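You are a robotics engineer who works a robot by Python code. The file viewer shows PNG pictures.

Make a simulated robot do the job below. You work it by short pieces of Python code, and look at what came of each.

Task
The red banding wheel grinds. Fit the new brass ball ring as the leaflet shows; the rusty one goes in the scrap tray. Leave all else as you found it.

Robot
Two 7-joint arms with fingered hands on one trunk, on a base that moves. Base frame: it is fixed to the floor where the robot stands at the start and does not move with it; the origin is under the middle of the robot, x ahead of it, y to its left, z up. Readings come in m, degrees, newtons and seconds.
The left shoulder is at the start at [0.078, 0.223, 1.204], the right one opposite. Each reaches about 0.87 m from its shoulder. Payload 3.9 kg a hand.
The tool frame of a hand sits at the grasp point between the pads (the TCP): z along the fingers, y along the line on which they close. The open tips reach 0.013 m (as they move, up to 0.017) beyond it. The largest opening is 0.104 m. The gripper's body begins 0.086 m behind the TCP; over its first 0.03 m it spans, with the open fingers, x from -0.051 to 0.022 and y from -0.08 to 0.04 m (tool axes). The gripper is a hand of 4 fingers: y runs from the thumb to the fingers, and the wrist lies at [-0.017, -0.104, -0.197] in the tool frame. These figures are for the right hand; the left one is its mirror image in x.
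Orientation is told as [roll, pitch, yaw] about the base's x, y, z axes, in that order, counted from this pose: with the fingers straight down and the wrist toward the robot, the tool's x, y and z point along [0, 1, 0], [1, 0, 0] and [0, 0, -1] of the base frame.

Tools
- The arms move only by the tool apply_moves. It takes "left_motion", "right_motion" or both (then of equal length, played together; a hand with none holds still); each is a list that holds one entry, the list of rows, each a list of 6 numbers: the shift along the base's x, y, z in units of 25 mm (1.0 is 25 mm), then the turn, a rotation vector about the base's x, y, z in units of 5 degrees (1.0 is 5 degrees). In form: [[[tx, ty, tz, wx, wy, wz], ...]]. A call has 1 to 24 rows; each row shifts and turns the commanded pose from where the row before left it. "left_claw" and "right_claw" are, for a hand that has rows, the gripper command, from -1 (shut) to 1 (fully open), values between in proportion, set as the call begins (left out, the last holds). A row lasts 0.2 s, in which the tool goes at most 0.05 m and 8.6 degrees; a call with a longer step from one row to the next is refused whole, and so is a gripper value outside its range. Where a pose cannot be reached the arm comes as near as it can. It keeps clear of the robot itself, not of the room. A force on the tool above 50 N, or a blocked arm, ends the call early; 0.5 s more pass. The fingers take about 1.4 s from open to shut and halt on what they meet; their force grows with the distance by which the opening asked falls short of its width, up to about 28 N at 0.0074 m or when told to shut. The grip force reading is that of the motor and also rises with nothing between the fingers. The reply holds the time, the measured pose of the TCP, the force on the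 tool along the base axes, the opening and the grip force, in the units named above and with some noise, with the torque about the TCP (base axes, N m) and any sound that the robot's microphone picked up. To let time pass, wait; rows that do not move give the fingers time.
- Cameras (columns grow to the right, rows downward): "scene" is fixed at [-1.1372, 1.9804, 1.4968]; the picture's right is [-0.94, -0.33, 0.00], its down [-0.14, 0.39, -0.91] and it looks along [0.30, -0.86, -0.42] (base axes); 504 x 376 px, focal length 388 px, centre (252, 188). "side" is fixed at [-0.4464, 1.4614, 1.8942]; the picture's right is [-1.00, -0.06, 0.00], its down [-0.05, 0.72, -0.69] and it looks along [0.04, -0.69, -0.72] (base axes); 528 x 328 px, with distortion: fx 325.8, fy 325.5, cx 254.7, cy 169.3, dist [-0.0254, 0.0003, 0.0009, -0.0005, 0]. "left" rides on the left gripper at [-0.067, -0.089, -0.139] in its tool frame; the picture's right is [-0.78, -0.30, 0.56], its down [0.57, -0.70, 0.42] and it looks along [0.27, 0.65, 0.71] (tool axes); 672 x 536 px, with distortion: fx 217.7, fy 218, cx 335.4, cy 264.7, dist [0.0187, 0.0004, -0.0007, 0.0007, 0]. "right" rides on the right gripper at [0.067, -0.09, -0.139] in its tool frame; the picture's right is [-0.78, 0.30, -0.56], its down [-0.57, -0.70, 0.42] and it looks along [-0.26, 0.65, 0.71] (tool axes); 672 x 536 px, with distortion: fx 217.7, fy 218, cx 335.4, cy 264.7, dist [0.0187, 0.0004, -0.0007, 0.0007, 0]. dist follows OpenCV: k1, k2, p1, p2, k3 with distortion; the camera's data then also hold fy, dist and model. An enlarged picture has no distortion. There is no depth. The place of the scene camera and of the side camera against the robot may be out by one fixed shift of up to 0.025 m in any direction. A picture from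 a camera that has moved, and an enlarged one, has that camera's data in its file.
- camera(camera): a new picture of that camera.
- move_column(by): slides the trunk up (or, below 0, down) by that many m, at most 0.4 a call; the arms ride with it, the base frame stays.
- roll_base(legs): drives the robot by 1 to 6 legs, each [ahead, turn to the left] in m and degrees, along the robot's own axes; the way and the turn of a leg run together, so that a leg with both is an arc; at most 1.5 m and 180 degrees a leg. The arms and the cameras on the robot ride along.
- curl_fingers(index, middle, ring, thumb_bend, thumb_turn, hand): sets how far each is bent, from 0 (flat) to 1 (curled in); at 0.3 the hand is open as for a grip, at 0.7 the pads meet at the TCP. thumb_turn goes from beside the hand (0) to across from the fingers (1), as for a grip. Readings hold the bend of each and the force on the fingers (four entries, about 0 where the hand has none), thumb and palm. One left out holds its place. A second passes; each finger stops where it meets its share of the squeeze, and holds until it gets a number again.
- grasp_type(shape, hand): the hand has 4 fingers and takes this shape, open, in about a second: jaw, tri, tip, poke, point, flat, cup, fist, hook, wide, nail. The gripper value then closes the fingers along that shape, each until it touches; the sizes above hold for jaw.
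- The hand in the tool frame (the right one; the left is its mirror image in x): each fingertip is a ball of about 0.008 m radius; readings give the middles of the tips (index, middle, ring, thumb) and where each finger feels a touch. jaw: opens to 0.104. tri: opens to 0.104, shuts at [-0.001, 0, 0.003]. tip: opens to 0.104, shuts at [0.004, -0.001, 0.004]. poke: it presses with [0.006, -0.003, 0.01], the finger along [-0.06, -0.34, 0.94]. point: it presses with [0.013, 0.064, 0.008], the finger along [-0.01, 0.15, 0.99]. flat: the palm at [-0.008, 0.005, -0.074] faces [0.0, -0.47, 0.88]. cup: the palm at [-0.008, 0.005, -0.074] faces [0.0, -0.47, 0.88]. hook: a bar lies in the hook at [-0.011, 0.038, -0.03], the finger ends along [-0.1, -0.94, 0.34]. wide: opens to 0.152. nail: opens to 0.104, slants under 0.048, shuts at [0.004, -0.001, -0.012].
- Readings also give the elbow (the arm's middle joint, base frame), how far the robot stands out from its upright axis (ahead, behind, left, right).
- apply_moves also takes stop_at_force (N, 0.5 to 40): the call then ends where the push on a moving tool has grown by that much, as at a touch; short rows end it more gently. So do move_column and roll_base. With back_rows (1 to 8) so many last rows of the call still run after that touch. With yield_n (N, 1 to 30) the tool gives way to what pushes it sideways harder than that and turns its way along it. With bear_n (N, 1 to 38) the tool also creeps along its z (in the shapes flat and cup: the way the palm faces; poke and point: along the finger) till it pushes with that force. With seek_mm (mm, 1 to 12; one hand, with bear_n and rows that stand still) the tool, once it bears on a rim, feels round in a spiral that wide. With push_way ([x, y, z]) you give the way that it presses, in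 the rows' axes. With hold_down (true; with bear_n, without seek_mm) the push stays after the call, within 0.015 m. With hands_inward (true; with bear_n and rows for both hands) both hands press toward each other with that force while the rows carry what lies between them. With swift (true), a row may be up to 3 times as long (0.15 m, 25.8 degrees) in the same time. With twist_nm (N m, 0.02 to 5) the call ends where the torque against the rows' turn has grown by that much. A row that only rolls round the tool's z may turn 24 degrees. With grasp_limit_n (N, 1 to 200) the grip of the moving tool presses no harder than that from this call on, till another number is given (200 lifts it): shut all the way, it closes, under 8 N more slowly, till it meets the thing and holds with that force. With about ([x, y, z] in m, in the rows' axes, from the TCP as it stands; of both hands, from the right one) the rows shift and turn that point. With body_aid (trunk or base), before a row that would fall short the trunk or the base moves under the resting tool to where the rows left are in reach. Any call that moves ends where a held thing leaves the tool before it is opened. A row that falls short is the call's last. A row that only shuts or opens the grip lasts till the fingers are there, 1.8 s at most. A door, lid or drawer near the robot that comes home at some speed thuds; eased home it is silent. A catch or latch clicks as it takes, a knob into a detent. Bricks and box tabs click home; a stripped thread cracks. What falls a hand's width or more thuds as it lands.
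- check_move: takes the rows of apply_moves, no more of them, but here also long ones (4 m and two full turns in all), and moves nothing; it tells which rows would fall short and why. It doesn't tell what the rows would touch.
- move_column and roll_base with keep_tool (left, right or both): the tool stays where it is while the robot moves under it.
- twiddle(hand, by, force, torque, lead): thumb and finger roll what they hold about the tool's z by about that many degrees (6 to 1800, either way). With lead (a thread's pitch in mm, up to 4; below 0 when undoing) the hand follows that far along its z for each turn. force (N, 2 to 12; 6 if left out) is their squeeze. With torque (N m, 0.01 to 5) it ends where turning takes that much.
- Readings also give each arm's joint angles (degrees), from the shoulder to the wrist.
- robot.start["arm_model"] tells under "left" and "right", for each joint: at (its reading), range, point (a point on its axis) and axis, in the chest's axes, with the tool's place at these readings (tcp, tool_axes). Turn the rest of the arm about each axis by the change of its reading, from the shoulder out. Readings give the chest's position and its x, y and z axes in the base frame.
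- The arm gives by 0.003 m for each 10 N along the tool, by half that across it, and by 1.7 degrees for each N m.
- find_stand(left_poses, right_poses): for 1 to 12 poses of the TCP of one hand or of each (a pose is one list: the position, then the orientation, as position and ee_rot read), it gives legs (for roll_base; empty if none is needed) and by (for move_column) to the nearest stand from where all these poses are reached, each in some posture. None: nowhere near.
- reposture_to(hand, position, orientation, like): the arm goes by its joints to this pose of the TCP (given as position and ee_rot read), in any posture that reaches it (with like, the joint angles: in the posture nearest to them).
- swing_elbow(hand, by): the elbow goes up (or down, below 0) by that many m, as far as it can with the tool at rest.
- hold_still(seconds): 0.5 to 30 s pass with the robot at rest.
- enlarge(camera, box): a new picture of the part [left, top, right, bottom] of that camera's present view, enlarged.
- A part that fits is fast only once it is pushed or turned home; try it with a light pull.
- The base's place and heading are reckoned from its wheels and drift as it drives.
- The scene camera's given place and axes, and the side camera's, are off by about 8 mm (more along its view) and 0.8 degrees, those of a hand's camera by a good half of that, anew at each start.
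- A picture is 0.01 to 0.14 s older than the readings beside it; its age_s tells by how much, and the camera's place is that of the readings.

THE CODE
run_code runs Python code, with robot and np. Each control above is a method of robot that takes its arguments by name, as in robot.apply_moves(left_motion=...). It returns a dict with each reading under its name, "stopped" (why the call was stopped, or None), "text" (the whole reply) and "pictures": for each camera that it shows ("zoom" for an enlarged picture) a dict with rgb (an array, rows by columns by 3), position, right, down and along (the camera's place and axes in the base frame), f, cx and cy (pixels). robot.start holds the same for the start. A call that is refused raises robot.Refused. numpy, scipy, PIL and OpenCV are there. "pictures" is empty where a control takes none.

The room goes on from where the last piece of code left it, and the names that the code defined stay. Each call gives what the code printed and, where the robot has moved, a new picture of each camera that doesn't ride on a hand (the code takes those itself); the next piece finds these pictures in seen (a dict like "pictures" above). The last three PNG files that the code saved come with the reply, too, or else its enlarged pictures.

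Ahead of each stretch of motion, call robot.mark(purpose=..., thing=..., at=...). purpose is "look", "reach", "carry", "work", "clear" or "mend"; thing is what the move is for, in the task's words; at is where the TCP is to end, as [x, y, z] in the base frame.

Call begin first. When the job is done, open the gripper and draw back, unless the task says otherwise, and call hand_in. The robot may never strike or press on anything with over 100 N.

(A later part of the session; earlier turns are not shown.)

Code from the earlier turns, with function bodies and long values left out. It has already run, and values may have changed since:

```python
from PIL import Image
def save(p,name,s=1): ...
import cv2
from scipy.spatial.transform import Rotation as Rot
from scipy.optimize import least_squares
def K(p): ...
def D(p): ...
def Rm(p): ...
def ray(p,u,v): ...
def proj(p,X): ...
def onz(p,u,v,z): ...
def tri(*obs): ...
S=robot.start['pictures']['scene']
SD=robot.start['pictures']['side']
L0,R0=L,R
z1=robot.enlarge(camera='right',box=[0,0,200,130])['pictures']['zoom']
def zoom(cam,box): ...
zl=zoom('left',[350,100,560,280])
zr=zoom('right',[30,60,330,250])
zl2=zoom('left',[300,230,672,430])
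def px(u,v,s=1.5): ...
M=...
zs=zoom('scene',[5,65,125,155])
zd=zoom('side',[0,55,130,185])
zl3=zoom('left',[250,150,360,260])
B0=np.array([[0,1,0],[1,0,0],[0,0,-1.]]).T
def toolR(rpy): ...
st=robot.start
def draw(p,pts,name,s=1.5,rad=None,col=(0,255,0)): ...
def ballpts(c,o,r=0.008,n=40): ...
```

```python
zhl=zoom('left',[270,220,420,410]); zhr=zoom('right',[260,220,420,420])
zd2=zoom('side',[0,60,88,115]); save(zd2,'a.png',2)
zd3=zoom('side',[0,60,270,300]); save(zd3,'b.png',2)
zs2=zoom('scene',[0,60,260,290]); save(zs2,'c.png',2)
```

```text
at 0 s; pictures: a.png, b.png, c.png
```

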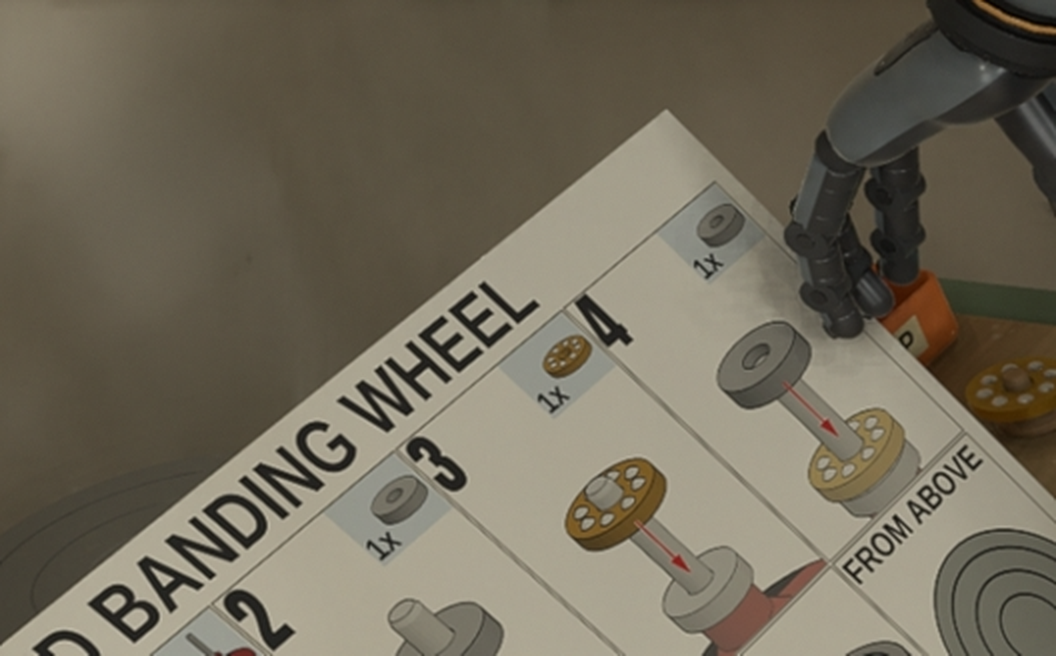

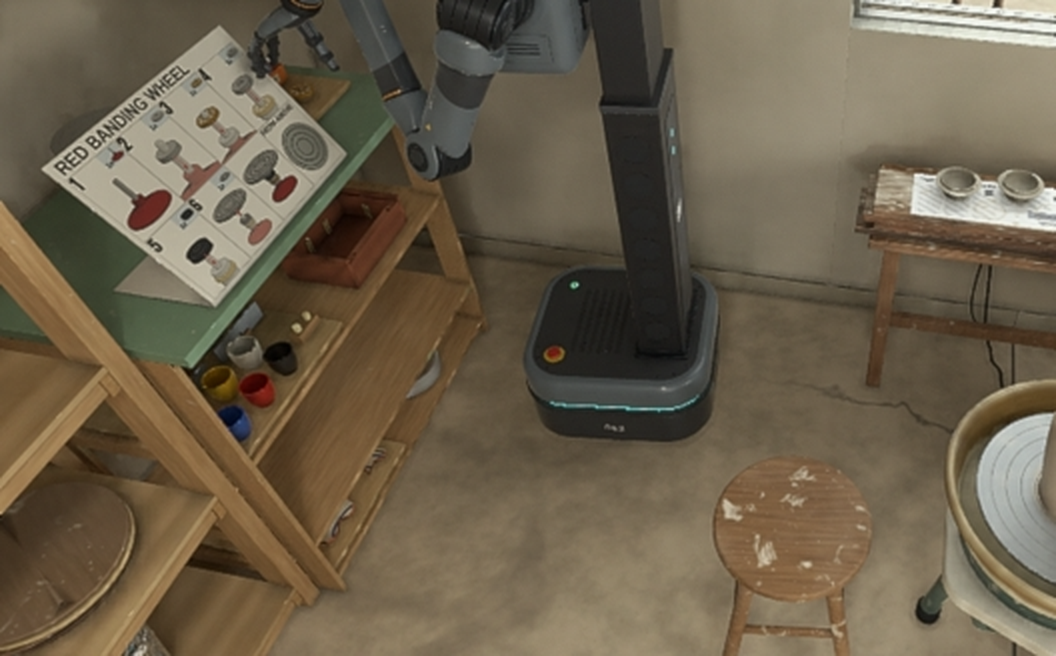

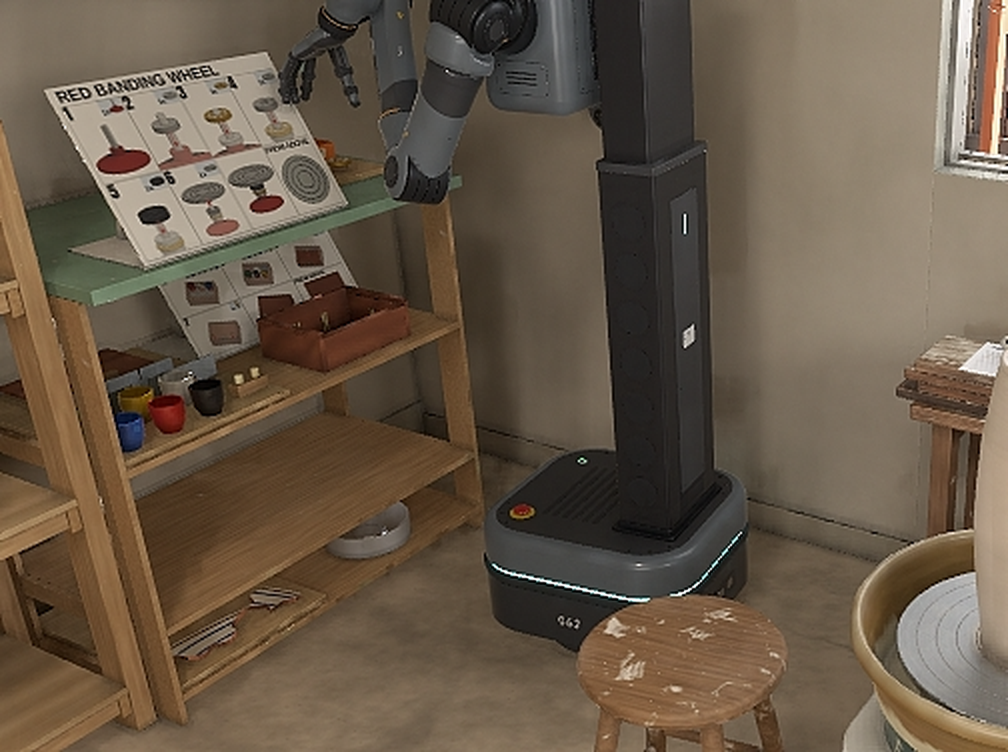

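```python
PICS={}
def reg(name,p,cam,pose=None):
    p['cam']=cam; p['pose']=pose or name; PICS[name]=p; return p
for n,p,c in (('L0',L0,'left'),('zl',zl,'left'),('zl2',zl2,'left'),('zl3',zl3,'left'),('zhl',zhl,'left'),('R0',R0,'right'),('zr',zr,'right'),('z1',z1,'right'),('zhr',zhr,'right'),('zs',zs,'scene'),('zs2',zs2,'scene'),('zd',zd,'side'),('zd2',zd2,'side'),('zd3',zd3,'side')): reg(n,p,c,c+'0')
CAL={c:np.zeros(6) for c in ('left','right','scene','side')}
def cor(p,c6=None):
    c6=CAL[p['cam']] if c6 is None else c6
    R_=Rm(p); R2=R_@Rot.from_rotvec(c6[:3]).as_matrix()
    q=dict(p); q['position']=np.array(p['position'])+R_@c6[3:]; q['right'],q['down'],q['along']=R2.T
    return q
OBS=[]
def ob(name,pic,u,v,s=1.5,sig=1.0): OBS.append((name,pic,np.array(px(u,v,s)),sig))
for k,(a,b) in M.items():
    if k in('t_spot6',): continue
    sg=3 if k in('b_FL','b_FR','t_corner','b_spot2') else 1
    ob(k,'zl',*a,sig=sg); ob(k,'zr',*b,sig=sg)
ob('t_spot8','zl2',899,247); ob('t_spot8','R0',142,458)
ob('leafTR','zs',321,46,1);ob('leafTR','zd',405,72,2);ob('leafTR','zl3',177,191);ob('leafTR','zd2',666,109,2)
ob('leafTL','zs',36,95,1);ob('leafTL','zd',77,336,2)
ob('leafBR','zs',426,239,1);ob('leafBR','zd',641,311,2);ob('leafBR','zl2',298,504)
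ob('leafBL','zs',165,319,1);ob('leafBL','zd',399,592,2);ob('leafBL','L0',328,645)
ob('peg','zd2',1015,374,2);ob('peg','zs',415,180,1,2)
ob('b_FR','zd',648,175,2,2)
ob('t_FL','zs',97,350,1);ob('t_FL','zd3',186,360,2);ob('t_FL','L0',285,673)
ob('t_FR','R0',131,527);ob('t_FR','zs2',461,177,2)
ob('footL','zs',67,299,1);ob('footL','zd',211,562,2)
HAND={'rivA':((427,601),(543,629)),'rivB':((472,637),(492,665)),'nail':((604,733),(347,753)),'ax1':((568,595),(381,605)),'ax2':((386,68),(577,47))}
TIPS=[([0.012,0.059,0.003],(438,137),(516,120),4),([-0.011,0.060,0.004],(366,190),(585,175),3),([0,-0.060,0.001],(590,685),(358,700),8)]
POSE0={h:(np.array(st[h+'_position']),toolR(st[h+'_ee_rot'])) for h in('left','right')}
def mir(x,h): return np.array(x)*(np.array([-1,1,1]) if h=='left' else 1)
def BA(verbose=True):
    names=sorted({o[0] for o in OBS}); cams=list(CAL)
    X0=[tri(*[(cor(PICS[o[1]]),*o[2]) for o in OBS if o[0]==n])[0] for n in names]
    poses=sorted({PICS[o[1]]['pose'] for o in OBS if PICS[o[1]]['cam'] in('left','right')}|{'left0','right0'})
    hn=list(HAND); H0=[]
    for k in hn:
        o,d=ray(zhr,*px(*HAND[k][1])); P,T=POSE0['right']; H0.append(T.T@(o+d*(0.2 if k=='ax2' else 0.14)-P))
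    x0=np.concatenate([np.concatenate([CAL[c] for c in cams]),np.ravel(X0),np.ravel(H0),[0.838,0.848],np.zeros(3),np.zeros(6*len(poses))])
    nX=len(names);nH=len(hn)
    def unp(x):
        i=24;C={c:x[6*j:6*j+6] for j,c in enumerate(cams)}
        X=dict(zip(names,x[i:i+3*nX].reshape(-1,3)));i+=3*nX
        H=dict(zip(hn,x[i:i+3*nH].reshape(-1,3)));i+=3*nH
        zt,zb=x[i:i+2];sh=x[i+2:i+5];i+=5
        return C,X,H,zt,zb,sh,dict(zip(poses,x[i:].reshape(-1,6)))
    def res(x,det=False):
        C,X,H,zt,zb,sh,PE=unp(x);r=[];cache={};dd=[]
        def cp(n):
            if n not in cache:
                p=PICS[n];q=cor(p,C[p['cam']]+PE.get(p['pose'],0))
                if p['cam'] in('scene','side'): q['position']=q['position']+sh
                cache[n]=q
            return cache[n]
        for n,pic,uv,sg in OBS:
            e=(proj(cp(pic),X[n])[0]-uv)/sg;r+=list(e);dd.append((n,pic,e))
        for j,(h,pic) in enumerate((('left','zhl'),('right','zhr'))):
            P,T=POSE0[h]
            for k in hn:
                e=(proj(cp(pic),P+T@mir(H[k],h))[0]-px(*HAND[k][j]))/2.5;r+=list(e);dd.append((k,pic,e))
            for t in TIPS:
                e=(proj(cp(pic),P+T@mir(t[0],h))[0]-px(*t[1+j]))/t[3];r+=list(e);dd.append(('tip',pic,e))
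        for k,h0 in zip(hn,H0): r+=list((H[k]-h0)/0.02)
        for n in names:
            if n.startswith('t_'): r.append((X[n][2]-zt)/0.0005)
            if n.startswith('b_'): r.append((X[n][2]-zb)/0.0007)
        for a,b in(('leafTR','leafTL'),('leafBR','leafBL'),('lab1','lab2'),('lab3','lab4'),('foot','footL')): r.append((X[a][2]-X[b][2])/0.001)
        for c in cams:
            sr,sp=(np.radians(.4),.004) if c in('left','right') else (np.radians(.7),.008)
            r+=list(C[c][:3]/sr)+list(C[c][3:]/sp)
        r+=list(sh/0.012)
        for k in poses: r+=list(PE[k][:3]/np.radians(0.06))+list(PE[k][3:]/0.0004)
        return dd if det else np.array(r)
    s=least_squares(res,x0,loss='soft_l1',f_scale=2,x_scale=0.01)
    C,X,H,zt,zb,sh,PE=unp(s.x)
    for c in cams:
        CAL[c]=C[c].copy()
        if c in('scene','side'): CAL[c][3:]+=Rm(S if c=='scene' else SD).T@sh
    if verbose:
        print('cost',s.cost,'zt',zt,'zb',zb,'sh',sh)
        for c in cams: print(c,np.degrees(C[c][:3]),C[c][3:]*1000)
        for n in names: print(n,X[n])
        print([(n,p,np.round(e,1)) for n,p,e in res(s.x,True) if np.linalg.norm(e)>2])
    return X
X=BA()
```

```text
cost 19.15710915127756 zt 0.8261035034553335 zb 0.838996442783898 sh [ 0.0032 -0.0015 -0.0121]
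left [ 0.0691 -0.0886 -0.1921] [-1.0206  0.5969 -6.3068]
right [-0.4045  0.2822 -0.2603] [-0.5289 -1.6288  9.9777]
scene [-0.4748 -0.1427 -0.7844] [3.0941 4.8203 3.4347]
side [-0.2843  0.0786  0.1187] [-4.1032  0.2808 -1.3602]
b_FL [0.5728 0.0227 0.839 ]
b_FR [ 0.5511 -0.132   0.8389]
b_spot [ 0.5953 -0.0268  0.8388]
b_spot2 [ 0.5846 -0.1175  0.8392]
foot [0.6524 0.0899 0.8287]
footL [0.7096 0.5062 0.8286]
lab1 [ 0.7005 -0.0384  0.8664]
lab2 [ 0.69   -0.1074  0.8667]
lab3 [ 0.6901 -0.1075  0.8484]
lab4 [ 0.7007 -0.0377  0.8483]
leafBL [0.5182 0.5335 0.8322]
leafBR [0.4614 0.1158 0.8321]
leafTL [0.6709 0.5102 1.0915]
leafTR [0.6116 0.0949 1.0918]
peg [ 0.6204 -0.0621  0.8637]
t_FL [0.517  0.6381 0.8261]
t_FR [ 0.4101 -0.1654  0.826 ]
t_corner [ 0.9016 -0.2254  0.8261]
t_spot1 [0.7551 0.0987 0.8261]
t_spot2 [ 0.756  -0.1832  0.8261]
t_spot3 [ 0.6052 -0.1521  0.8261]
t_spot4 [ 0.4955 -0.0821  0.8261]
t_spot5 [0.6309 0.0669 0.8262]
t_spot7 [ 0.881  -0.0394  0.8261]
t_spot8 [ 0.446  -0.1382  0.8261]
[('b_spot2', 'zr', array([0. , 2.7]))]
at 0 s; pictures: none, as the robot has not moved
```

```python
def cres(p,uv,c,z,r):
    t=np.linspace(0,2*np.pi,720,endpoint=False)
    q=proj(p,np.c_[c[0]+r*np.cos(t),c[1]+r*np.sin(t),np.full(720,z)])
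    out=[]
    for w in uv:
        i=np.argmin(((q-w)**2).sum(1)); a=q[i-1];b=q[(i+1)%720];n=np.array([-(b-a)[1],(b-a)[0]]);n/=np.linalg.norm(n)
        out.append((w-q[i])@n)
    return out
def P_(l,s=1.5): return [np.array(px(u,v,s)) for u,v in l]
cz1,czl3,czd,czl,czr=[cor(p) for p in (z1,zl3,zd,zl,zr)]
baseR=P_([(189,2),(215,42),(300,113),(480,215),(570,252),(660,267),(720,258)])
def f(x):
    c=x[:2]
    r=cres(cz1,baseR,c,0.826,x[2])+cres(czl3,P_([(463,537),(505,511),(550,503),(590,513),(618,545)]),c,0.832,x[2]-0.001)
    r+=cres(czl3,P_([(275,301),(330,270),(385,258),(425,272),(449,310),(455,360),(440,425),(416,482)]),c,x[3],x[4])
    r+=cres(czd,P_([(93,298),(105,270),(135,246),(170,231),(205,225)],2),c,x[3],x[4])
    return r
s=least_squares(f,[0.85,0.23,0.07,0.97,0.08]);print(s.x,np.round(s.fun,1))
def f(x): return cres(czl,P_([(403,513),(430,465),(500,441),(545,456),(558,485),(530,533),(470,558),(425,548)]),x[:2],x[2],x[3])+cres(czr,P_([(345,405),(360,381),(395,374),(460,390),(502,437),(490,463),(450,473),(380,452)]),x[:2],x[2],x[3])
s=least_squares(f,[0.62,-0.06,0.86,0.026]);print('ring',s.x,np.round(s.fun,1))
czs2,czd3=cor(zs2),cor(zd3)
print('leg L',tri((czs2,*px(187,722,2)),(czd3,*px(343,587,2))),onz(czs2,*px(187,722,2),0),onz(czd3,*px(343,587,2),0))
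print('leg R',onz(czs2,*px(483,530,2),0),onz(czd3,*px(486,329,2),0),onz(cor(R0),*px(229,558),0))
print('shelf2 R',tri((czs2,*px(460,323,2)),(czd3,*px(442,192,2))))
print('base front',onz(czd3,*px(524,370,2),0.2),onz(czd3,*px(545,285,2),0.2),onz(cor(L0),*px(770,730),0.22),onz(cor(L0),*px(850,668),0.22))
print('wall right',onz(cor(R0),*px(430,480),0),onz(cor(R0),*px(200,800),0))
for k,(a,b) in {'FL':((228,438),(480,233)),'FR':((530,235),(692,452)),'BR':((410,133),(826,388)),'BL':((154,316),(645,211))}.items(): print('tray',k,tri((czl,*px(*a)),(czr,*px(*b))))
```

```text
[0.8406 0.217  0.0662 0.9393 0.0859] [-1.2  1.4 -0.2 -0.7  1.6 -0.7 -3.3 -0.2  1.5  0.5  0.8  2.1  1.2  1.3
  0.8 -1.1 -1.6  0.6  0.8  1.2 -1.6 -1.2 -0.3 -0.2 -1.5]
ring [ 0.6208 -0.0624  0.8589  0.0243] [-0.1  0.3 -0.4 -0.2  0.6  0.7  1.1 -0.5 -0.7  0.3 -0.1  0.5  0.3 -0.3
 -0.5 -0.8]
leg L (array([ 0.5679,  0.6203, -0.013 ]), array([0.0009, 0.0009])) [0.5525 0.6314 0.    ] [0.5616 0.6268 0.    ]
leg R [ 0.4454 -0.1451  0.    ] [ 0.4554 -0.1637  0.    ] [ 0.4496 -0.1688  0.    ]
shelf2 R (array([ 0.4543, -0.1682,  0.5003]), array([0.0038, 0.0038]))
base front [0.229  0.1367 0.2   ] [ 0.2454 -0.1576  0.2   ] [0.2248 0.1595 0.22  ] [ 0.2658 -0.0126  0.22  ]
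wall right [ 0.8863 -0.5382  0.    ] [ 0.0965 -0.4178  0.    ]
tray FL (array([ 0.7084, -0.0132,  0.8746]), array([0.0017, 0.0017]))
tray FR (array([ 0.6861, -0.1339,  0.8768]), array([0.0034, 0.0034]))
tray BR (array([ 0.7875, -0.1485,  0.8751]), array([0.0005, 0.0005]))
tray BL (array([ 0.8075, -0.0256,  0.8725]), array([0.0007, 0.0007]))
at 0 s; pictures: none, as the robot has not moved
```

```python
a=zoom('left',[250,340,330,400]); save(a,'a.png',1.5)
a=zoom('left',[210,345,290,420]); save(a,'b.png',1.5)
a=zoom('scene',[50,105,90,135]); save(a,'c.png',2)
```

```text
at 0 s; pictures: a.png, b.png, c.png
```

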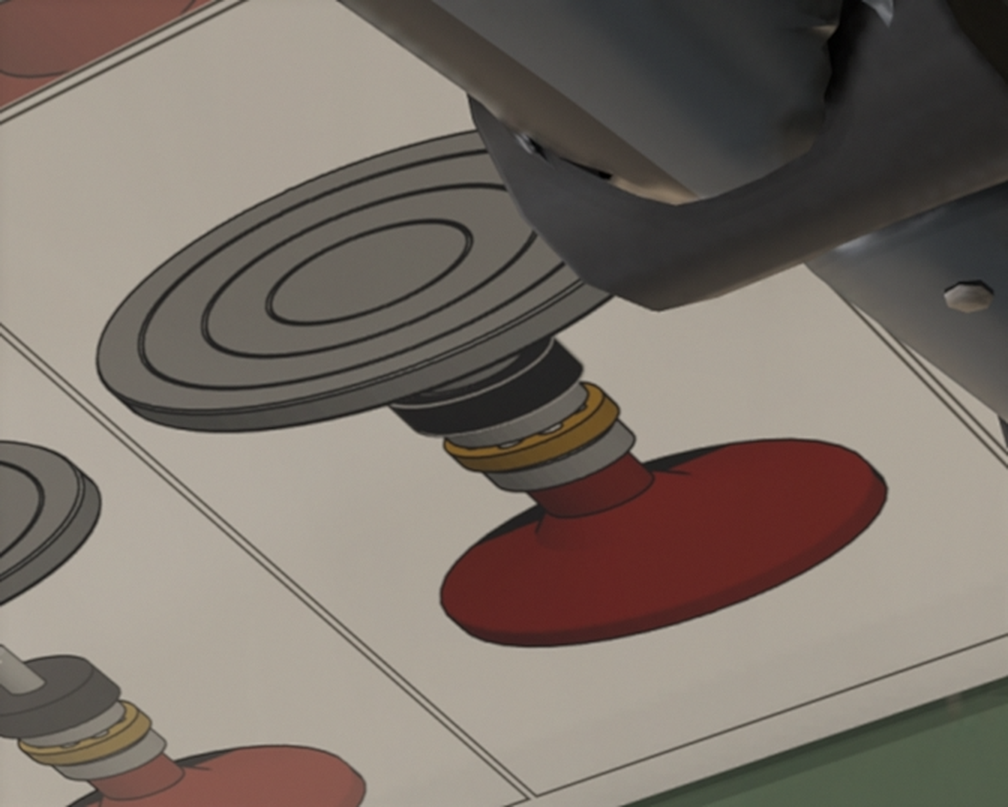

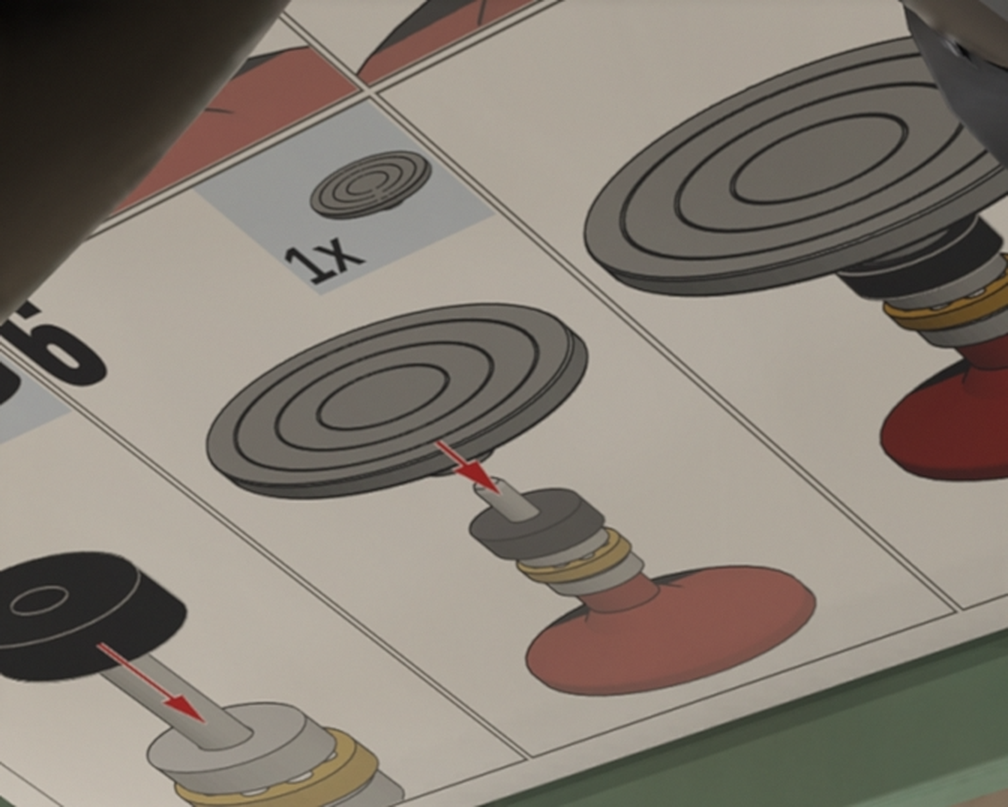

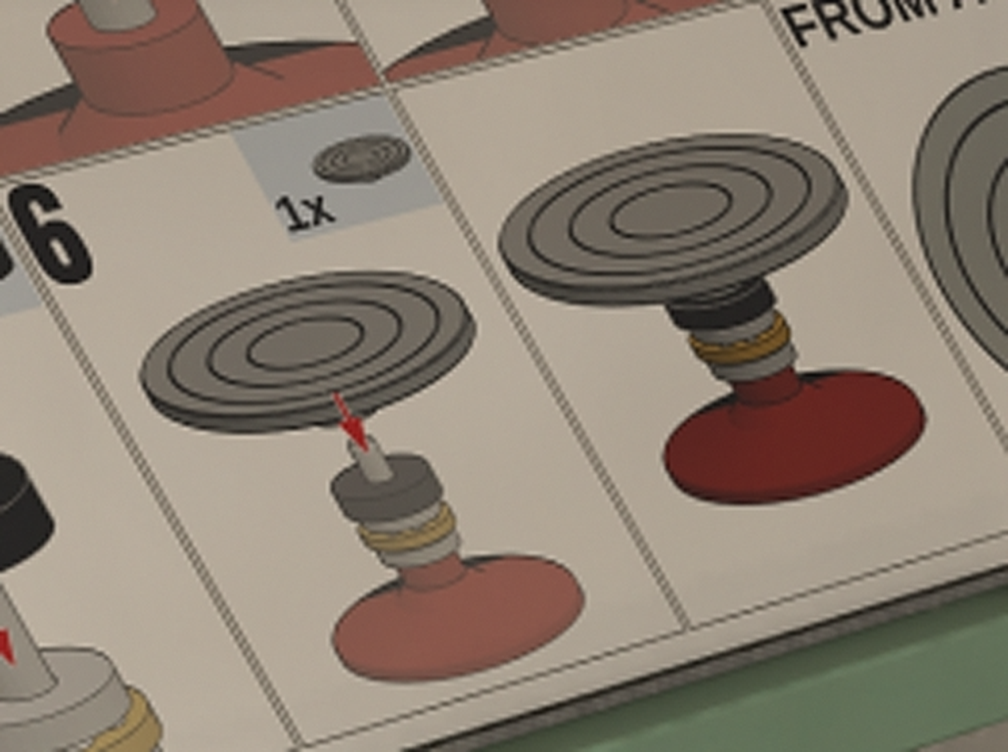

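```python
AM=robot.start['arm_model']
def fk(h,q):
    m=AM[h];R_=np.eye(3);t=np.zeros(3);pts=[]
    for i in range(7):
        a=np.array(m['axis'][i]);a=a/np.linalg.norm(a);p=np.array(m['point'][i])
        pts.append(R_@p+t)
        Ri=Rot.from_rotvec(a*np.radians(q[i]-m['at'][i])).as_matrix()
        t=R_@(p-Ri@p)+t;R_=R_@Ri
    return R_@np.array(m['tcp'])+t,R_@np.array(m['tool_axes']).T,np.array(pts)
TO=np.array([0.4101,-0.1654]);ang=np.radians(-7.6);U=np.array([np.cos(ang),np.sin(ang),0]);V=np.array([-np.sin(ang),np.cos(ang),0]);ZT=0.826
def uv(p): d=np.array(p)[...,:2]-TO; return np.stack([d@U[:2],d@V[:2],np.array(p)[...,2]],-1)
def W(u,v,z): return np.array([*TO,0])+u*U+v*V+np.array([0,0,z])
LF=[X['leafBR'],X['leafBL'],X['leafTR']]
def dleaf(p):
    a=LF[1]-LF[0];b=LF[2]-LF[0];d=p-LF[0]
    s=np.clip(d@a/(a@a),0,1);t=np.clip(d@b/(b@b),0,1)
    return np.linalg.norm(d-np.outer(s,a)-np.outer(t,b),axis=1)
def body(h,q,base):
    bx,by,hd,cz=base;Rb=Rot.from_euler('z',hd,degrees=True).as_matrix();o=np.array([bx,by,cz])
    P,T,pts=fk(h,q);P=Rb@P+o;T=Rb@T;pts=pts@Rb.T+o
    sp=[];rr=[]
    for a,b,r0,r1 in((pts[1],pts[3],.055,.055),(pts[3],pts[5],.055,.042),(pts[5],P+T@mir([-.012,-.02,-.09],h),.045,.045)):
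        for s in np.linspace(0,1,8): sp.append(a+(b-a)*s);rr.append(r0+(r1-r0)*s)
    sp.append(P+T@mir([.067,-.09,-.139],h));rr.append(.03)
    return P,T,pts,np.array(sp),np.array(rr)
def clear(sp,rr):
    w=uv(sp)
    return np.array([(dleaf(sp)-rr).min(),(0.5-w[:,0]-rr).min(),(w[:,1]+0.30-rr).min(),np.where(w[:,0]>-0.05,sp[:,2]-ZT-rr,1).min()])
def ik(h,P,T,base,q0=None,want=0.05,n=1):
    rg=np.array(AM[h]['range']);best=None
    for k in range(n):
        q00=np.array(AM[h]['at'] if q0 is None else q0,float)
        if k: q00=np.clip(q00+np.random.randn(7)*40,rg[:,0]+5,rg[:,1]-5)
        def f(q):
            p,t,pts,sp,rr=body(h,q,base)
            return np.r_[(p-P)*1000,Rot.from_matrix(t@T.T).as_rotvec()*300,np.maximum(want-clear(sp,rr),0)*30,np.maximum(12-np.minimum(q-rg[:,0],rg[:,1]-q),0)*.05,(q-q00)*.002]
        s=least_squares(f,np.clip(q00,rg[:,0]+.1,rg[:,1]-.1),bounds=(rg[:,0],rg[:,1]),max_nfev=60)
        if best is None or s.cost<best.cost: best=s
    p,t,pts,sp,rr=body(h,best.x,base)
    return best.x,np.linalg.norm(best.fun[:6]),clear(sp,rr),pts
WC=np.array([0.841,0.217])
for base in [(0.15,0,0,1.40),(0.14,0.05,20,1.40),(0.15,0.10,0,1.40),(0.16,0.2,0,1.40),(0.16,0.2,0,1.48)]:
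    print(base,uv([base[0],base[1],0]))
    for h,yaw in(('right',30),('right',50),('left',0),('left',-30),('left',30)):
        q,e,c,pts=ik(h,np.array([*WC,0.88]),toolR([0,0,yaw]),base,n=2)
        print('  ',h,yaw,np.round(q),round(e,1),c)
```

```text
(0.15, 0, 0, 1.4) [-0.2797  0.1295  0.    ]
   right 30 [  72.  -18. -143.   20.   88.  -14.   63.] 72.3 [0.0176 0.136  0.1695 0.1302]
   right 50 [  69.  -14. -106.   21.   89.  -16.    9.] 79.1 [0.0334 0.136  0.1691 0.1328]
   left 0 [ 40.  31. -62.  55.  26. -34.  53.] 0.1 [-0.017   0.0999  0.6053  0.099 ]
   left -30 [  63.   35. -101.   50.  108.  -13.  -12.] 0.1 [0.0189 0.0924 0.6041 0.099 ]
   left 30 [ 51.  29. -83.  52.  27. -49.  97.] 0.1 [0.0012 0.1016 0.5981 0.099 ]
(0.14, 0.05, 20, 1.4) [-0.2962  0.1778  0.    ]
   right 30 [ 59.  15. -94.  36.  47. -24.  59.] 0.1 [0.0358 0.0869 0.2682 0.099 ]
   right 50 [ 60.   8. -81.  21.  91. -23. -11.] 0.2 [0.0446 0.0792 0.2686 0.0991]
   left 0 [  69.   -9. -136.   21.   89.  -15.   59.] 33.4 [-0.0091  0.1303  0.626   0.114 ]
   left -30 [ 64.  -3. -80.  21.  90. -24. -21.] 48.1 [-0.0057  0.1358  0.6584  0.1201]
   left 30 [  70.  -13. -146.   20.   86.  -32.   96.] 42.9 [-0.0053  0.1404  0.6019  0.1175]
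(0.15, 0.1, 0, 1.4) [-0.2929  0.2287  0.    ]
   right 30 [  68.  -10. -126.   21.   89.  -15.   42.] 29.5 [0.0165 0.1092 0.2682 0.1123]
   right 50 [ 65.  -6. -87.  21.  90. -22. -14.] 40.3 [0.0309 0.1109 0.2678 0.1169]
   left 0 [  65.   26. -113.   54.   35.  -27.   97.] 0.2 [0.0101 0.0998 0.6278 0.0991]
   left -30 [  70.   25. -126.   50.   62.   -1.   58.] 0.0 [0.0226 0.0924 0.6784 0.099 ]
   left 30 [ 58.  16. -93.  44.  34. -52. 104.] 0.1 [0.0053 0.1016 0.5981 0.099 ]
(0.16, 0.2, 0, 1.4) [-0.2962  0.3291  0.    ]
   right 30 [ 62.   9. -98.  38.  60. -19.  38.] 0.1 [0.024  0.0869 0.3679 0.099 ]
   right 50 [ 61.   1. -70.  21.  91. -29. -34.] 6.2 [0.031  0.0843 0.3678 0.1019]
   left 0 [  76.    8. -137.   48.   52.  -24.  111.] 0.1 [0.0181 0.0998 0.6278 0.0991]
   left -30 [ 59.  16. -93.  45.  55. -20.  38.] 0.1 [0.0082 0.0923 0.6785 0.099 ]
   left 30 [  69.   -8. -138.   25.   81.  -44.  108.] 0.1 [0.0087 0.1017 0.5981 0.0991]
(0.16, 0.2, 0, 1.48) [-0.2962  0.3291  0.    ]
   right 30 [  60.   -4. -138.   20.   89.   -3.   46.] 33.9 [0.0282 0.1128 0.3677 0.1185]
   right 50 [ 55.   0. -74.  21.  91. -20. -34.] 47.2 [0.0404 0.1165 0.3671 0.1252]
   left 0 [  58.   -5. -147.   18.   68.  -17.   98.] 23.0 [0.0099 0.118  0.633  0.1128]
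   left -30 [  58.    0. -118.   21.   89.   -7.   25.] 26.4 [0.0172 0.1144 0.6796 0.1143]
   left 30 [  61.   -9. -147.   20.   79.  -37.  116.] 41.0 [0.0127 0.1332 0.6123 0.1214]
at 0 s; pictures: none, as the robot has not moved
```

```python
def rimT(az,pitch=0):
    z=np.array([np.cos(np.radians(az)),np.sin(np.radians(az)),0]);y=np.array([0,0,-1.]);x=np.cross(y,z)
    T=np.c_[x,y,z]; return Rot.from_rotvec(x*np.radians(-pitch)*-1).as_matrix()@T if pitch else T
import time
t0=time.time()
for base in [(0.13,0.04,25,1.33),(0.13,0.06,35,1.33),(0.15,0.14,15,1.33),(0.17,0.2,-7,1.36),(0.17,0.08,-7,1.36)]:
    print(base,uv([base[0],base[1],0]))
    for h,yaw in(('right',45),):
        q,e,c,pts=ik(h,np.array([*WC,0.87]),toolR([0,0,yaw]),base,n=2)
        print('  ',h,yaw,np.round(q),round(e,1),c)
    for h,az in(('right',60),('left',60),('left',40),('left',-60),('left',-90)):
        T=rimT(az);q,e,c,pts=ik(h,np.array([*WC,0.94])-0.045*T[:,2],T,base,n=3)
        print('   rim',h,az,np.round(q),round(e,1),c)
print(time.time()-t0)
```

```text
(0.13, 0.04, 25, 1.33) [-0.3048  0.1666  0.    ]
   right 45 [ 48.  27. -58.  56.  45. -37.  22.] 0.0 [0.0445 0.0811 0.2712 0.089 ]
   rim right 60 [ 16. -11.  15.  86.  25. -61. 128.] 0.0 [0.0527 0.1016 0.2647 0.089 ]
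   rim left 60 [  77.  -23. -122.   27.   58.  -67.  -57.] 80.2 [-0.0157  0.1866  0.4995  0.1214]
   rim left 40 [  74.  -23. -130.   25.   54.  -56.  -63.] 20.2 [-0.029   0.1774  0.5119  0.0978]
   rim left -60 [ 62.   2. -31.  21.  91. -58.  95.] 25.7 [-0.0357  0.1773  0.6442  0.0997]
   rim left -90 [ 66.   4. -34.  21.  91. -74.  82.] 116.5 [-0.0197  0.1665  0.6442  0.1323]
(0.13, 0.06, 35, 1.33) [-0.3075  0.1864  0.    ]
   right 45 [ 30.  41. -42.  73.  38. -42.  23.] 0.0 [0.0492 0.0811 0.3118 0.089 ]
   rim right 60 [  8.  -6.  23.  96.  31. -64. 128.] 0.0 [0.0496 0.1016 0.3165 0.089 ]
   rim left 60 [  77.  -23. -109.   38.   42.  -68.  -58.] 122.5 [-0.0282  0.2207  0.5281  0.1356]
   rim left 40 [  73.  -23. -113.   35.   34.  -57.  -66.] 62.3 [-0.0343  0.2117  0.5382  0.114 ]
   rim left -60 [ 65.  -8. -38.  21.  91. -53.  99.] 54.3 [-0.0356  0.2059  0.6529  0.1106]
   rim left -90 [ 69.  -6. -39.  21.  91. -70.  84.] 144.1 [-0.0303  0.1966  0.653   0.1404]
(0.15, 0.14, 15, 1.33) [-0.2982  0.2683  0.    ]
   right 45 [ 51.  34. -70.  66.  52. -33.  22.] 0.0 [0.0434 0.0811 0.3344 0.089 ]
   rim right 60 [ 21.  41. -37.  71. -86.  30. -58.] 0.0 [0.0828 0.1016 0.2284 0.089 ]
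   rim left 60 [  77.  -23. -119.   28.   60.  -75.  -52.] 75.2 [-0.0171  0.1772  0.5069  0.1201]
   rim left 40 [  73.  -23. -124.   27.   53.  -66.  -59.] 14.8 [-0.0265  0.1717  0.5114  0.0955]
   rim left -60 [ 40. -14.  15.  53.  35. -72. 103.] 0.1 [-0.0222  0.1526  0.7435  0.089 ]
   rim left -90 [ 63.   6. -31.  21.  91. -73.  83.] 58.3 [-0.0205  0.11    0.7501  0.1125]
(0.17, 0.2, -7, 1.36) [-0.2863  0.3304  0.    ]
   right 45 [ 66.  -5. -79.  21.  91. -29. -23.] 3.3 [0.0122 0.0839 0.357  0.0904]
   rim right 60 [ 25.   1. -18.  69.  52. -55. 123.] 0.0 [0.0495 0.1016 0.3539 0.089 ]
   rim left 60 [  72.  -18. -140.   21.   88.  -78.  -45.] 37.2 [-0.0093  0.1455  0.4849  0.1069]
   rim left 40 [  84.   -8. -141.   53.   76.  -69.  -35.] 0.1 [-0.0204  0.1606  0.5014  0.0891]
   rim left -60 [ 12.   1.   5.  84.  46. -67. 118.] 0.1 [-0.0222  0.1526  0.7907  0.089 ]
   rim left -90 [ 60.  33. -84.  30. 156. -63.  73.] 0.0 [0.0119 0.0514 0.7964 0.089 ]
(0.17, 0.08, -7, 1.36) [-0.2704  0.2115  0.    ]
   right 45 [ 70. -15. -99.  21.  90. -21.   2.] 39.3 [0.0169 0.1117 0.2384 0.1047]
   rim right 60 [ 31.  -8. -27.  58.  44. -45. 133.] 0.0 [0.0679 0.1016 0.2352 0.089 ]
   rim left 60 [  80.   -1. -140.   47.   84.  -73.  -34.] 0.0 [0.0207 0.1188 0.4614 0.089 ]
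   rim left 40 [  85.   16. -136.   79.   55.  -70.  -24.] 0.1 [-0.0038  0.1606  0.5014  0.0891]
   rim left -60 [ 10.  18.   7.  82.  64. -68. 113.] 0.0 [-0.0222  0.1527  0.6803  0.089 ]
   rim left -90 [ 48.  30. -14.  20.  91. -84.  72.] 8.0 [0.0004 0.0585 0.6784 0.0929]
28.53596305847168
at 0 s; pictures: none, as the robot has not moved
```

```python
robot.mark(purpose='reach',thing='red banding wheel',at=[0.486,-0.308,1.144])
r=robot.move_column(by=0.13); print(r['text'])
L1=reg('L1',robot.camera(camera='left')['pictures']['left'],'left','left1'); save(L1,'l.png',1.5)
R1=reg('R1',robot.camera(camera='right')['pictures']['right'],'right','right1'); save(R1,'r.png',1.5)
```

```text
time: 2.1
left_position: [0.4848, 0.0989, 1.1512]
left_ee_rot: [0.0, 0.1, 0.0]
left_force: [0.0, -0.4, -0.2]
left_ft_torque: [0.02, 0.02, 0.01]
left_grip_width: 0.1039
left_finger_force: 0.0
left_shape: jaw
left_bend: [0.3, 0.3, 0.3, 0.3, 0.98]
left_finger forces: [0.0, 0.1, 0.0, 0.0, 0.0, 0.0]
left_fingertips: [[-0.0125, 0.0589, 0.0025], [0.0109, 0.0607, 0.0034], [0.0351, 0.06, -0.001], [0.0004, -0.0602, 0.0016]]
left_joint angles: [21.3, 6.6, -27.4, 130.8, -4.9, -114.5, 31.8]
left_elbow: [0.204, 0.2355, 1.0729]
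right_position: [0.4834, -0.309, 1.142]
right_ee_rot: [0.0, 0.0, 0.0]
right_force: [-0.2, -0.5, 0.2]
right_ft_torque: [0.02, 0.02, -0.01]
right_grip_width: 0.1035
right_finger_force: 0.2
right_shape: jaw
right_bend: [0.3, 0.3, 0.3, 0.3, 0.98]
right_finger forces: [0.1, 0.0, 0.0, 0.1, 0.0, 0.1]
right_fingertips: [[0.0117, 0.0584, 0.0029], [-0.0105, 0.0593, 0.0047], [-0.0348, 0.0598, 0.0004], [-0.0008, -0.0601, 0.0006]]
right_joint angles: [8.5, 26.1, 6.1, 135.8, 25.4, -105.3, 16.7]
right_elbow: [0.1453, -0.3513, 1.0812]
trunk travel left (down, up): [-0.785, 0.155]
robot x, y, heading: [0.0002, 0.0006, -0.1]
stands out: [0.562, 0.235, 0.307, 0.421]
chest position: [0.0007, -0.0003, 1.3322]
chest axes: [[1.0, 0.0, -0.0003], [0.0, 1.0, 0.0001], [0.0003, -0.0001, 1.0]]
at 2 s; pictures: scene, side, l.png, r.png
```

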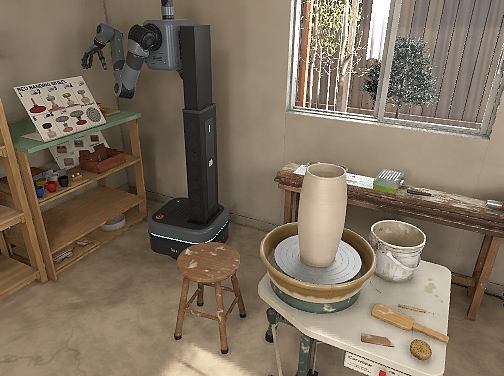

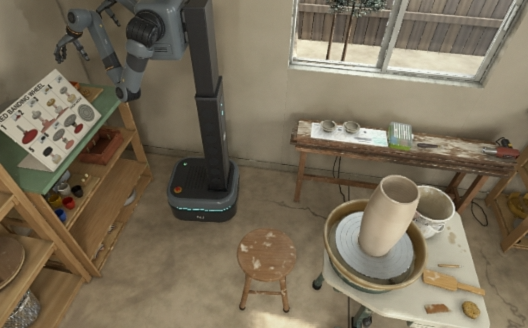

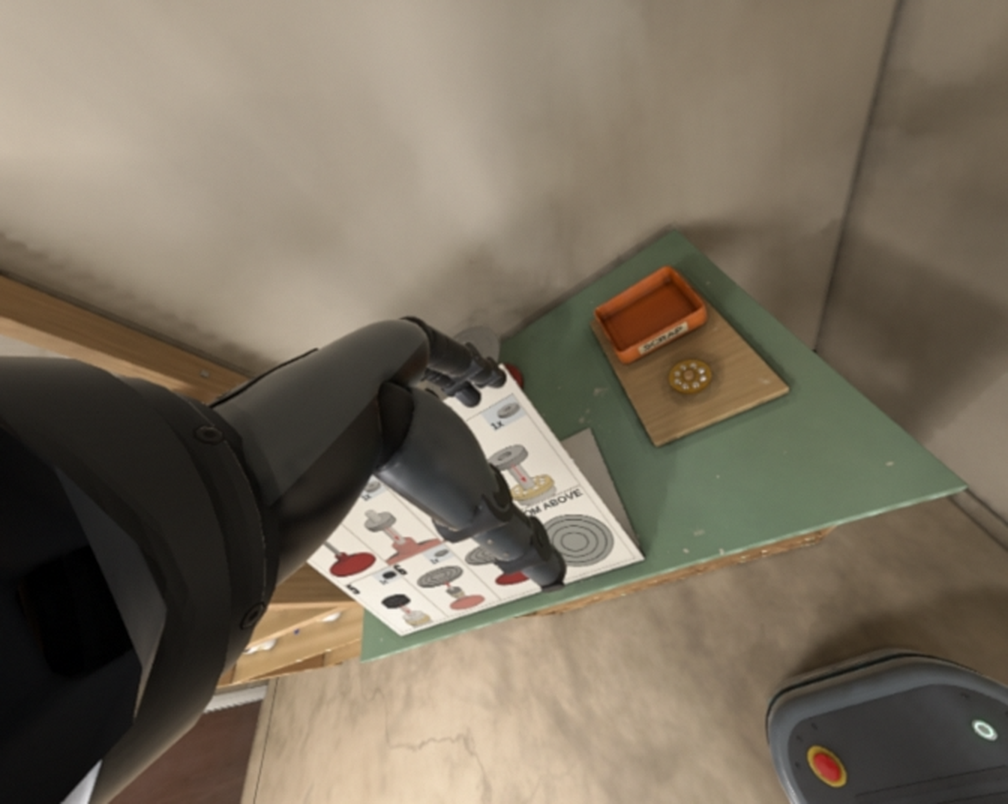

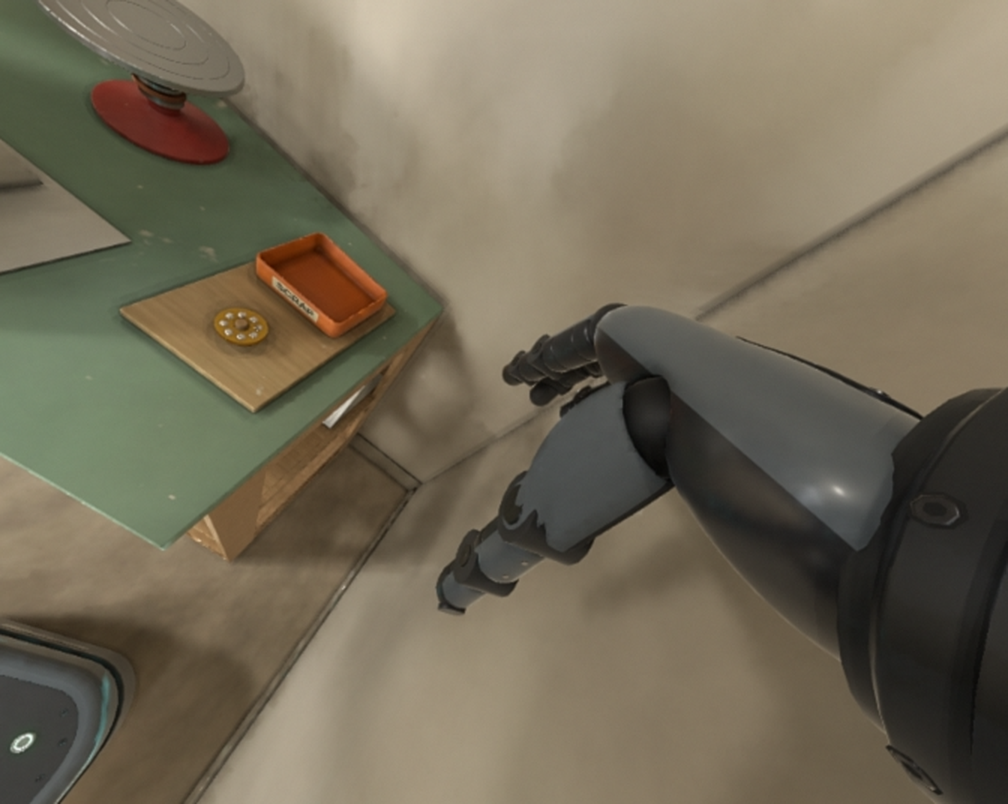

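```python
w1=reg('w1',zoom('right',[20,0,175,125]),'right','right1'); save(w1,'a.png',1.5)
w1b=reg('w1b',zoom('right',[60,130,300,370]),'right','right1'); save(w1b,'b.png',1.5)
w1l=reg('w1l',zoom('left',[290,140,540,340]),'left','left1'); save(w1l,'c.png',1.5)
```

```text
at 2 s; pictures: a.png, b.png, c.png
```

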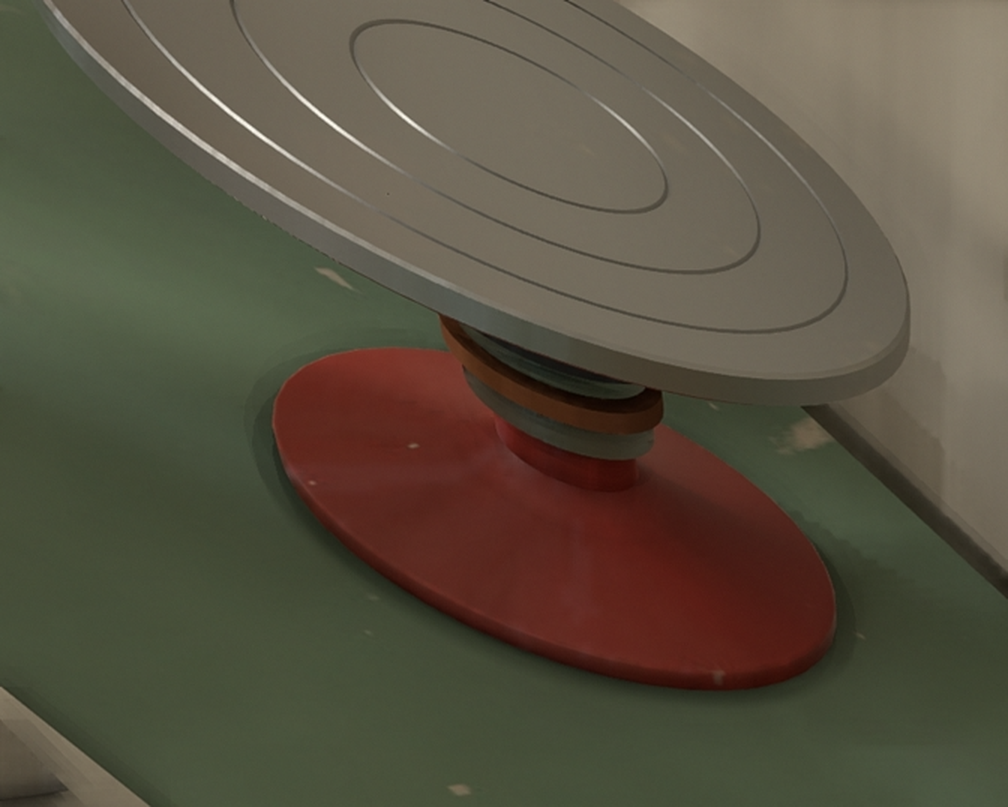

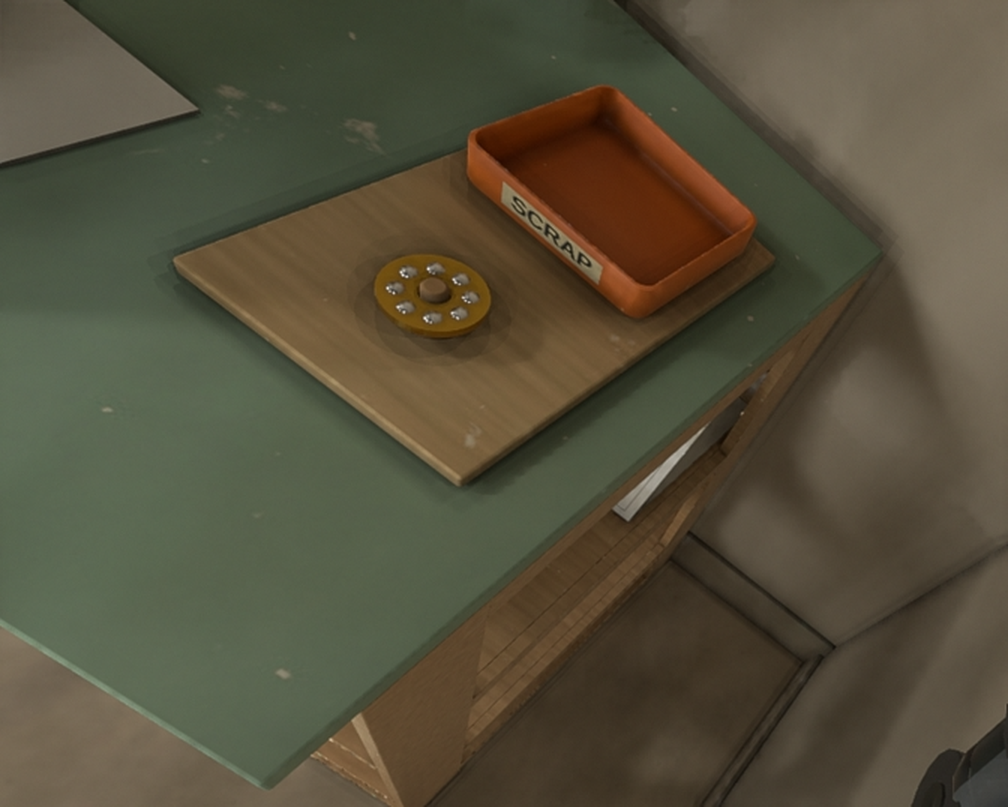

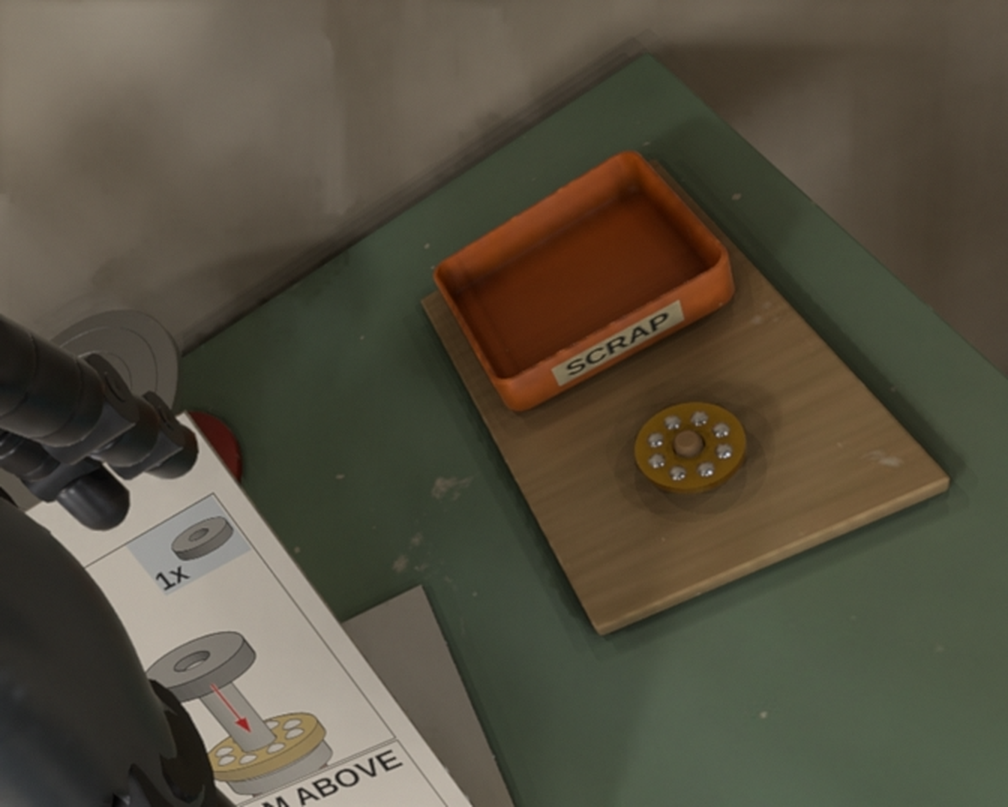

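```python
for n,a,b in [('t_spot1',(352,36),(340,476)),('t_spot2',(750,319),(736,196)),('t_spot3',(565,438),None),('t_spot4',(257,515),(939,648)),('t_spot5',(205,161),(474,594)),('t_spot7',(674,109),(427,245)),('t_spot8',(283,674),None),('t_spot9',(107,409),(763,715)),('t_spot10',(553,57),(361,337)),
  ('foot',(199,111),(421,587)),('peg',(433,287),(686,440)),('lab1',(503,181),(553,369)),('lab2',(603,266),(679,300)),('lab3',(597,283),(684,319)),('lab4',(501,202),(560,386)),('t_FR',(268,783),None),('b_spot',None,(664,539))]:
    if a: ob(n,'w1b',*a,sig=3 if n=='t_FR' else 1)
    if b: ob(n,'w1l',*b)
ob('t_spot10','zr',575,192); ob('t_spot9','zl2',477,303)
ob('t_spot1','w1',459,790);ob('t_spot1','z1',625,426) if False else None
OBS[:]=[o for o in OBS if not(o[0]=='t_spot1' and o[1]=='w1')]
ob('t_spot11','w1',459,790);ob('t_spot11','z1',357,303);ob('t_spot11','zr',147,47);ob('t_spot11','w1l',297,550)
ob('t_spot12','w1',860,635);ob('t_spot12','z1',770,244);ob('t_spot12','zl3',581,497)
ob('t_spot1','z1',625,426);ob('t_spot1','zl3',823,608)
ob('leafTR','w1l',184,412);ob('leafBR','L1',644,558);ob('leafBL','L1',403,635);ob('t_FL','L1',362,659);ob('t_FR','L1',966,485)
X=BA()
```

```text
cost 30.540793020655475 zt 0.8278008884660166 zb 0.8407125711826507 sh [ 0.0042 -0.0093 -0.0126]
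left [-0.1081  0.1029 -0.1941] [-1.7107 -0.148  -7.0299]
right [-0.3757  0.0727 -0.2978] [-0.0622 -1.6127  9.6285]
scene [-0.4798 -0.2311 -0.8445] [3.7639 3.3662 6.1287]
side [-0.308   0.0579  0.0004] [-4.2013  0.2101 -0.7972]
b_FL [0.571  0.0221 0.8408]
b_FR [ 0.5496 -0.132   0.8406]
b_spot [ 0.5932 -0.0272  0.8406]
b_spot2 [ 0.5829 -0.1176  0.841 ]
foot [0.6499 0.0891 0.8302]
footL [0.7068 0.5039 0.83  ]
lab1 [ 0.6978 -0.0386  0.868 ]
lab2 [ 0.6881 -0.1073  0.8682]
lab3 [ 0.6879 -0.1073  0.8501]
lab4 [ 0.698  -0.038   0.8499]
leafBL [0.5164 0.5302 0.8335]
leafBR [0.4602 0.1148 0.8336]
leafTL [0.6683 0.5079 1.0921]
leafTR [0.6099 0.0943 1.0925]
peg [ 0.6188 -0.0621  0.8651]
t_FL [0.515  0.6347 0.8278]
t_FR [ 0.4096 -0.1644  0.8275]
t_corner [ 0.8973 -0.2242  0.8278]
t_spot1 [0.7519 0.0978 0.8278]
t_spot10 [0.8428 0.0344 0.8278]
t_spot11 [0.7224 0.1463 0.8279]
t_spot12 [0.8786 0.1571 0.8278]
t_spot2 [ 0.7533 -0.1827  0.8278]
t_spot3 [ 0.6033 -0.152   0.8278]
t_spot4 [ 0.4943 -0.0824  0.8279]
t_spot5 [0.6286 0.0663 0.8278]
t_spot7 [ 0.877  -0.0394  0.8278]
t_spot8 [ 0.4447 -0.1385  0.8279]
t_spot9 [ 0.5038 -0.0112  0.8279]
[('b_spot2', 'zr', array([0. , 2.6]))]
at 2 s; pictures: none, as the robot has not moved
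```

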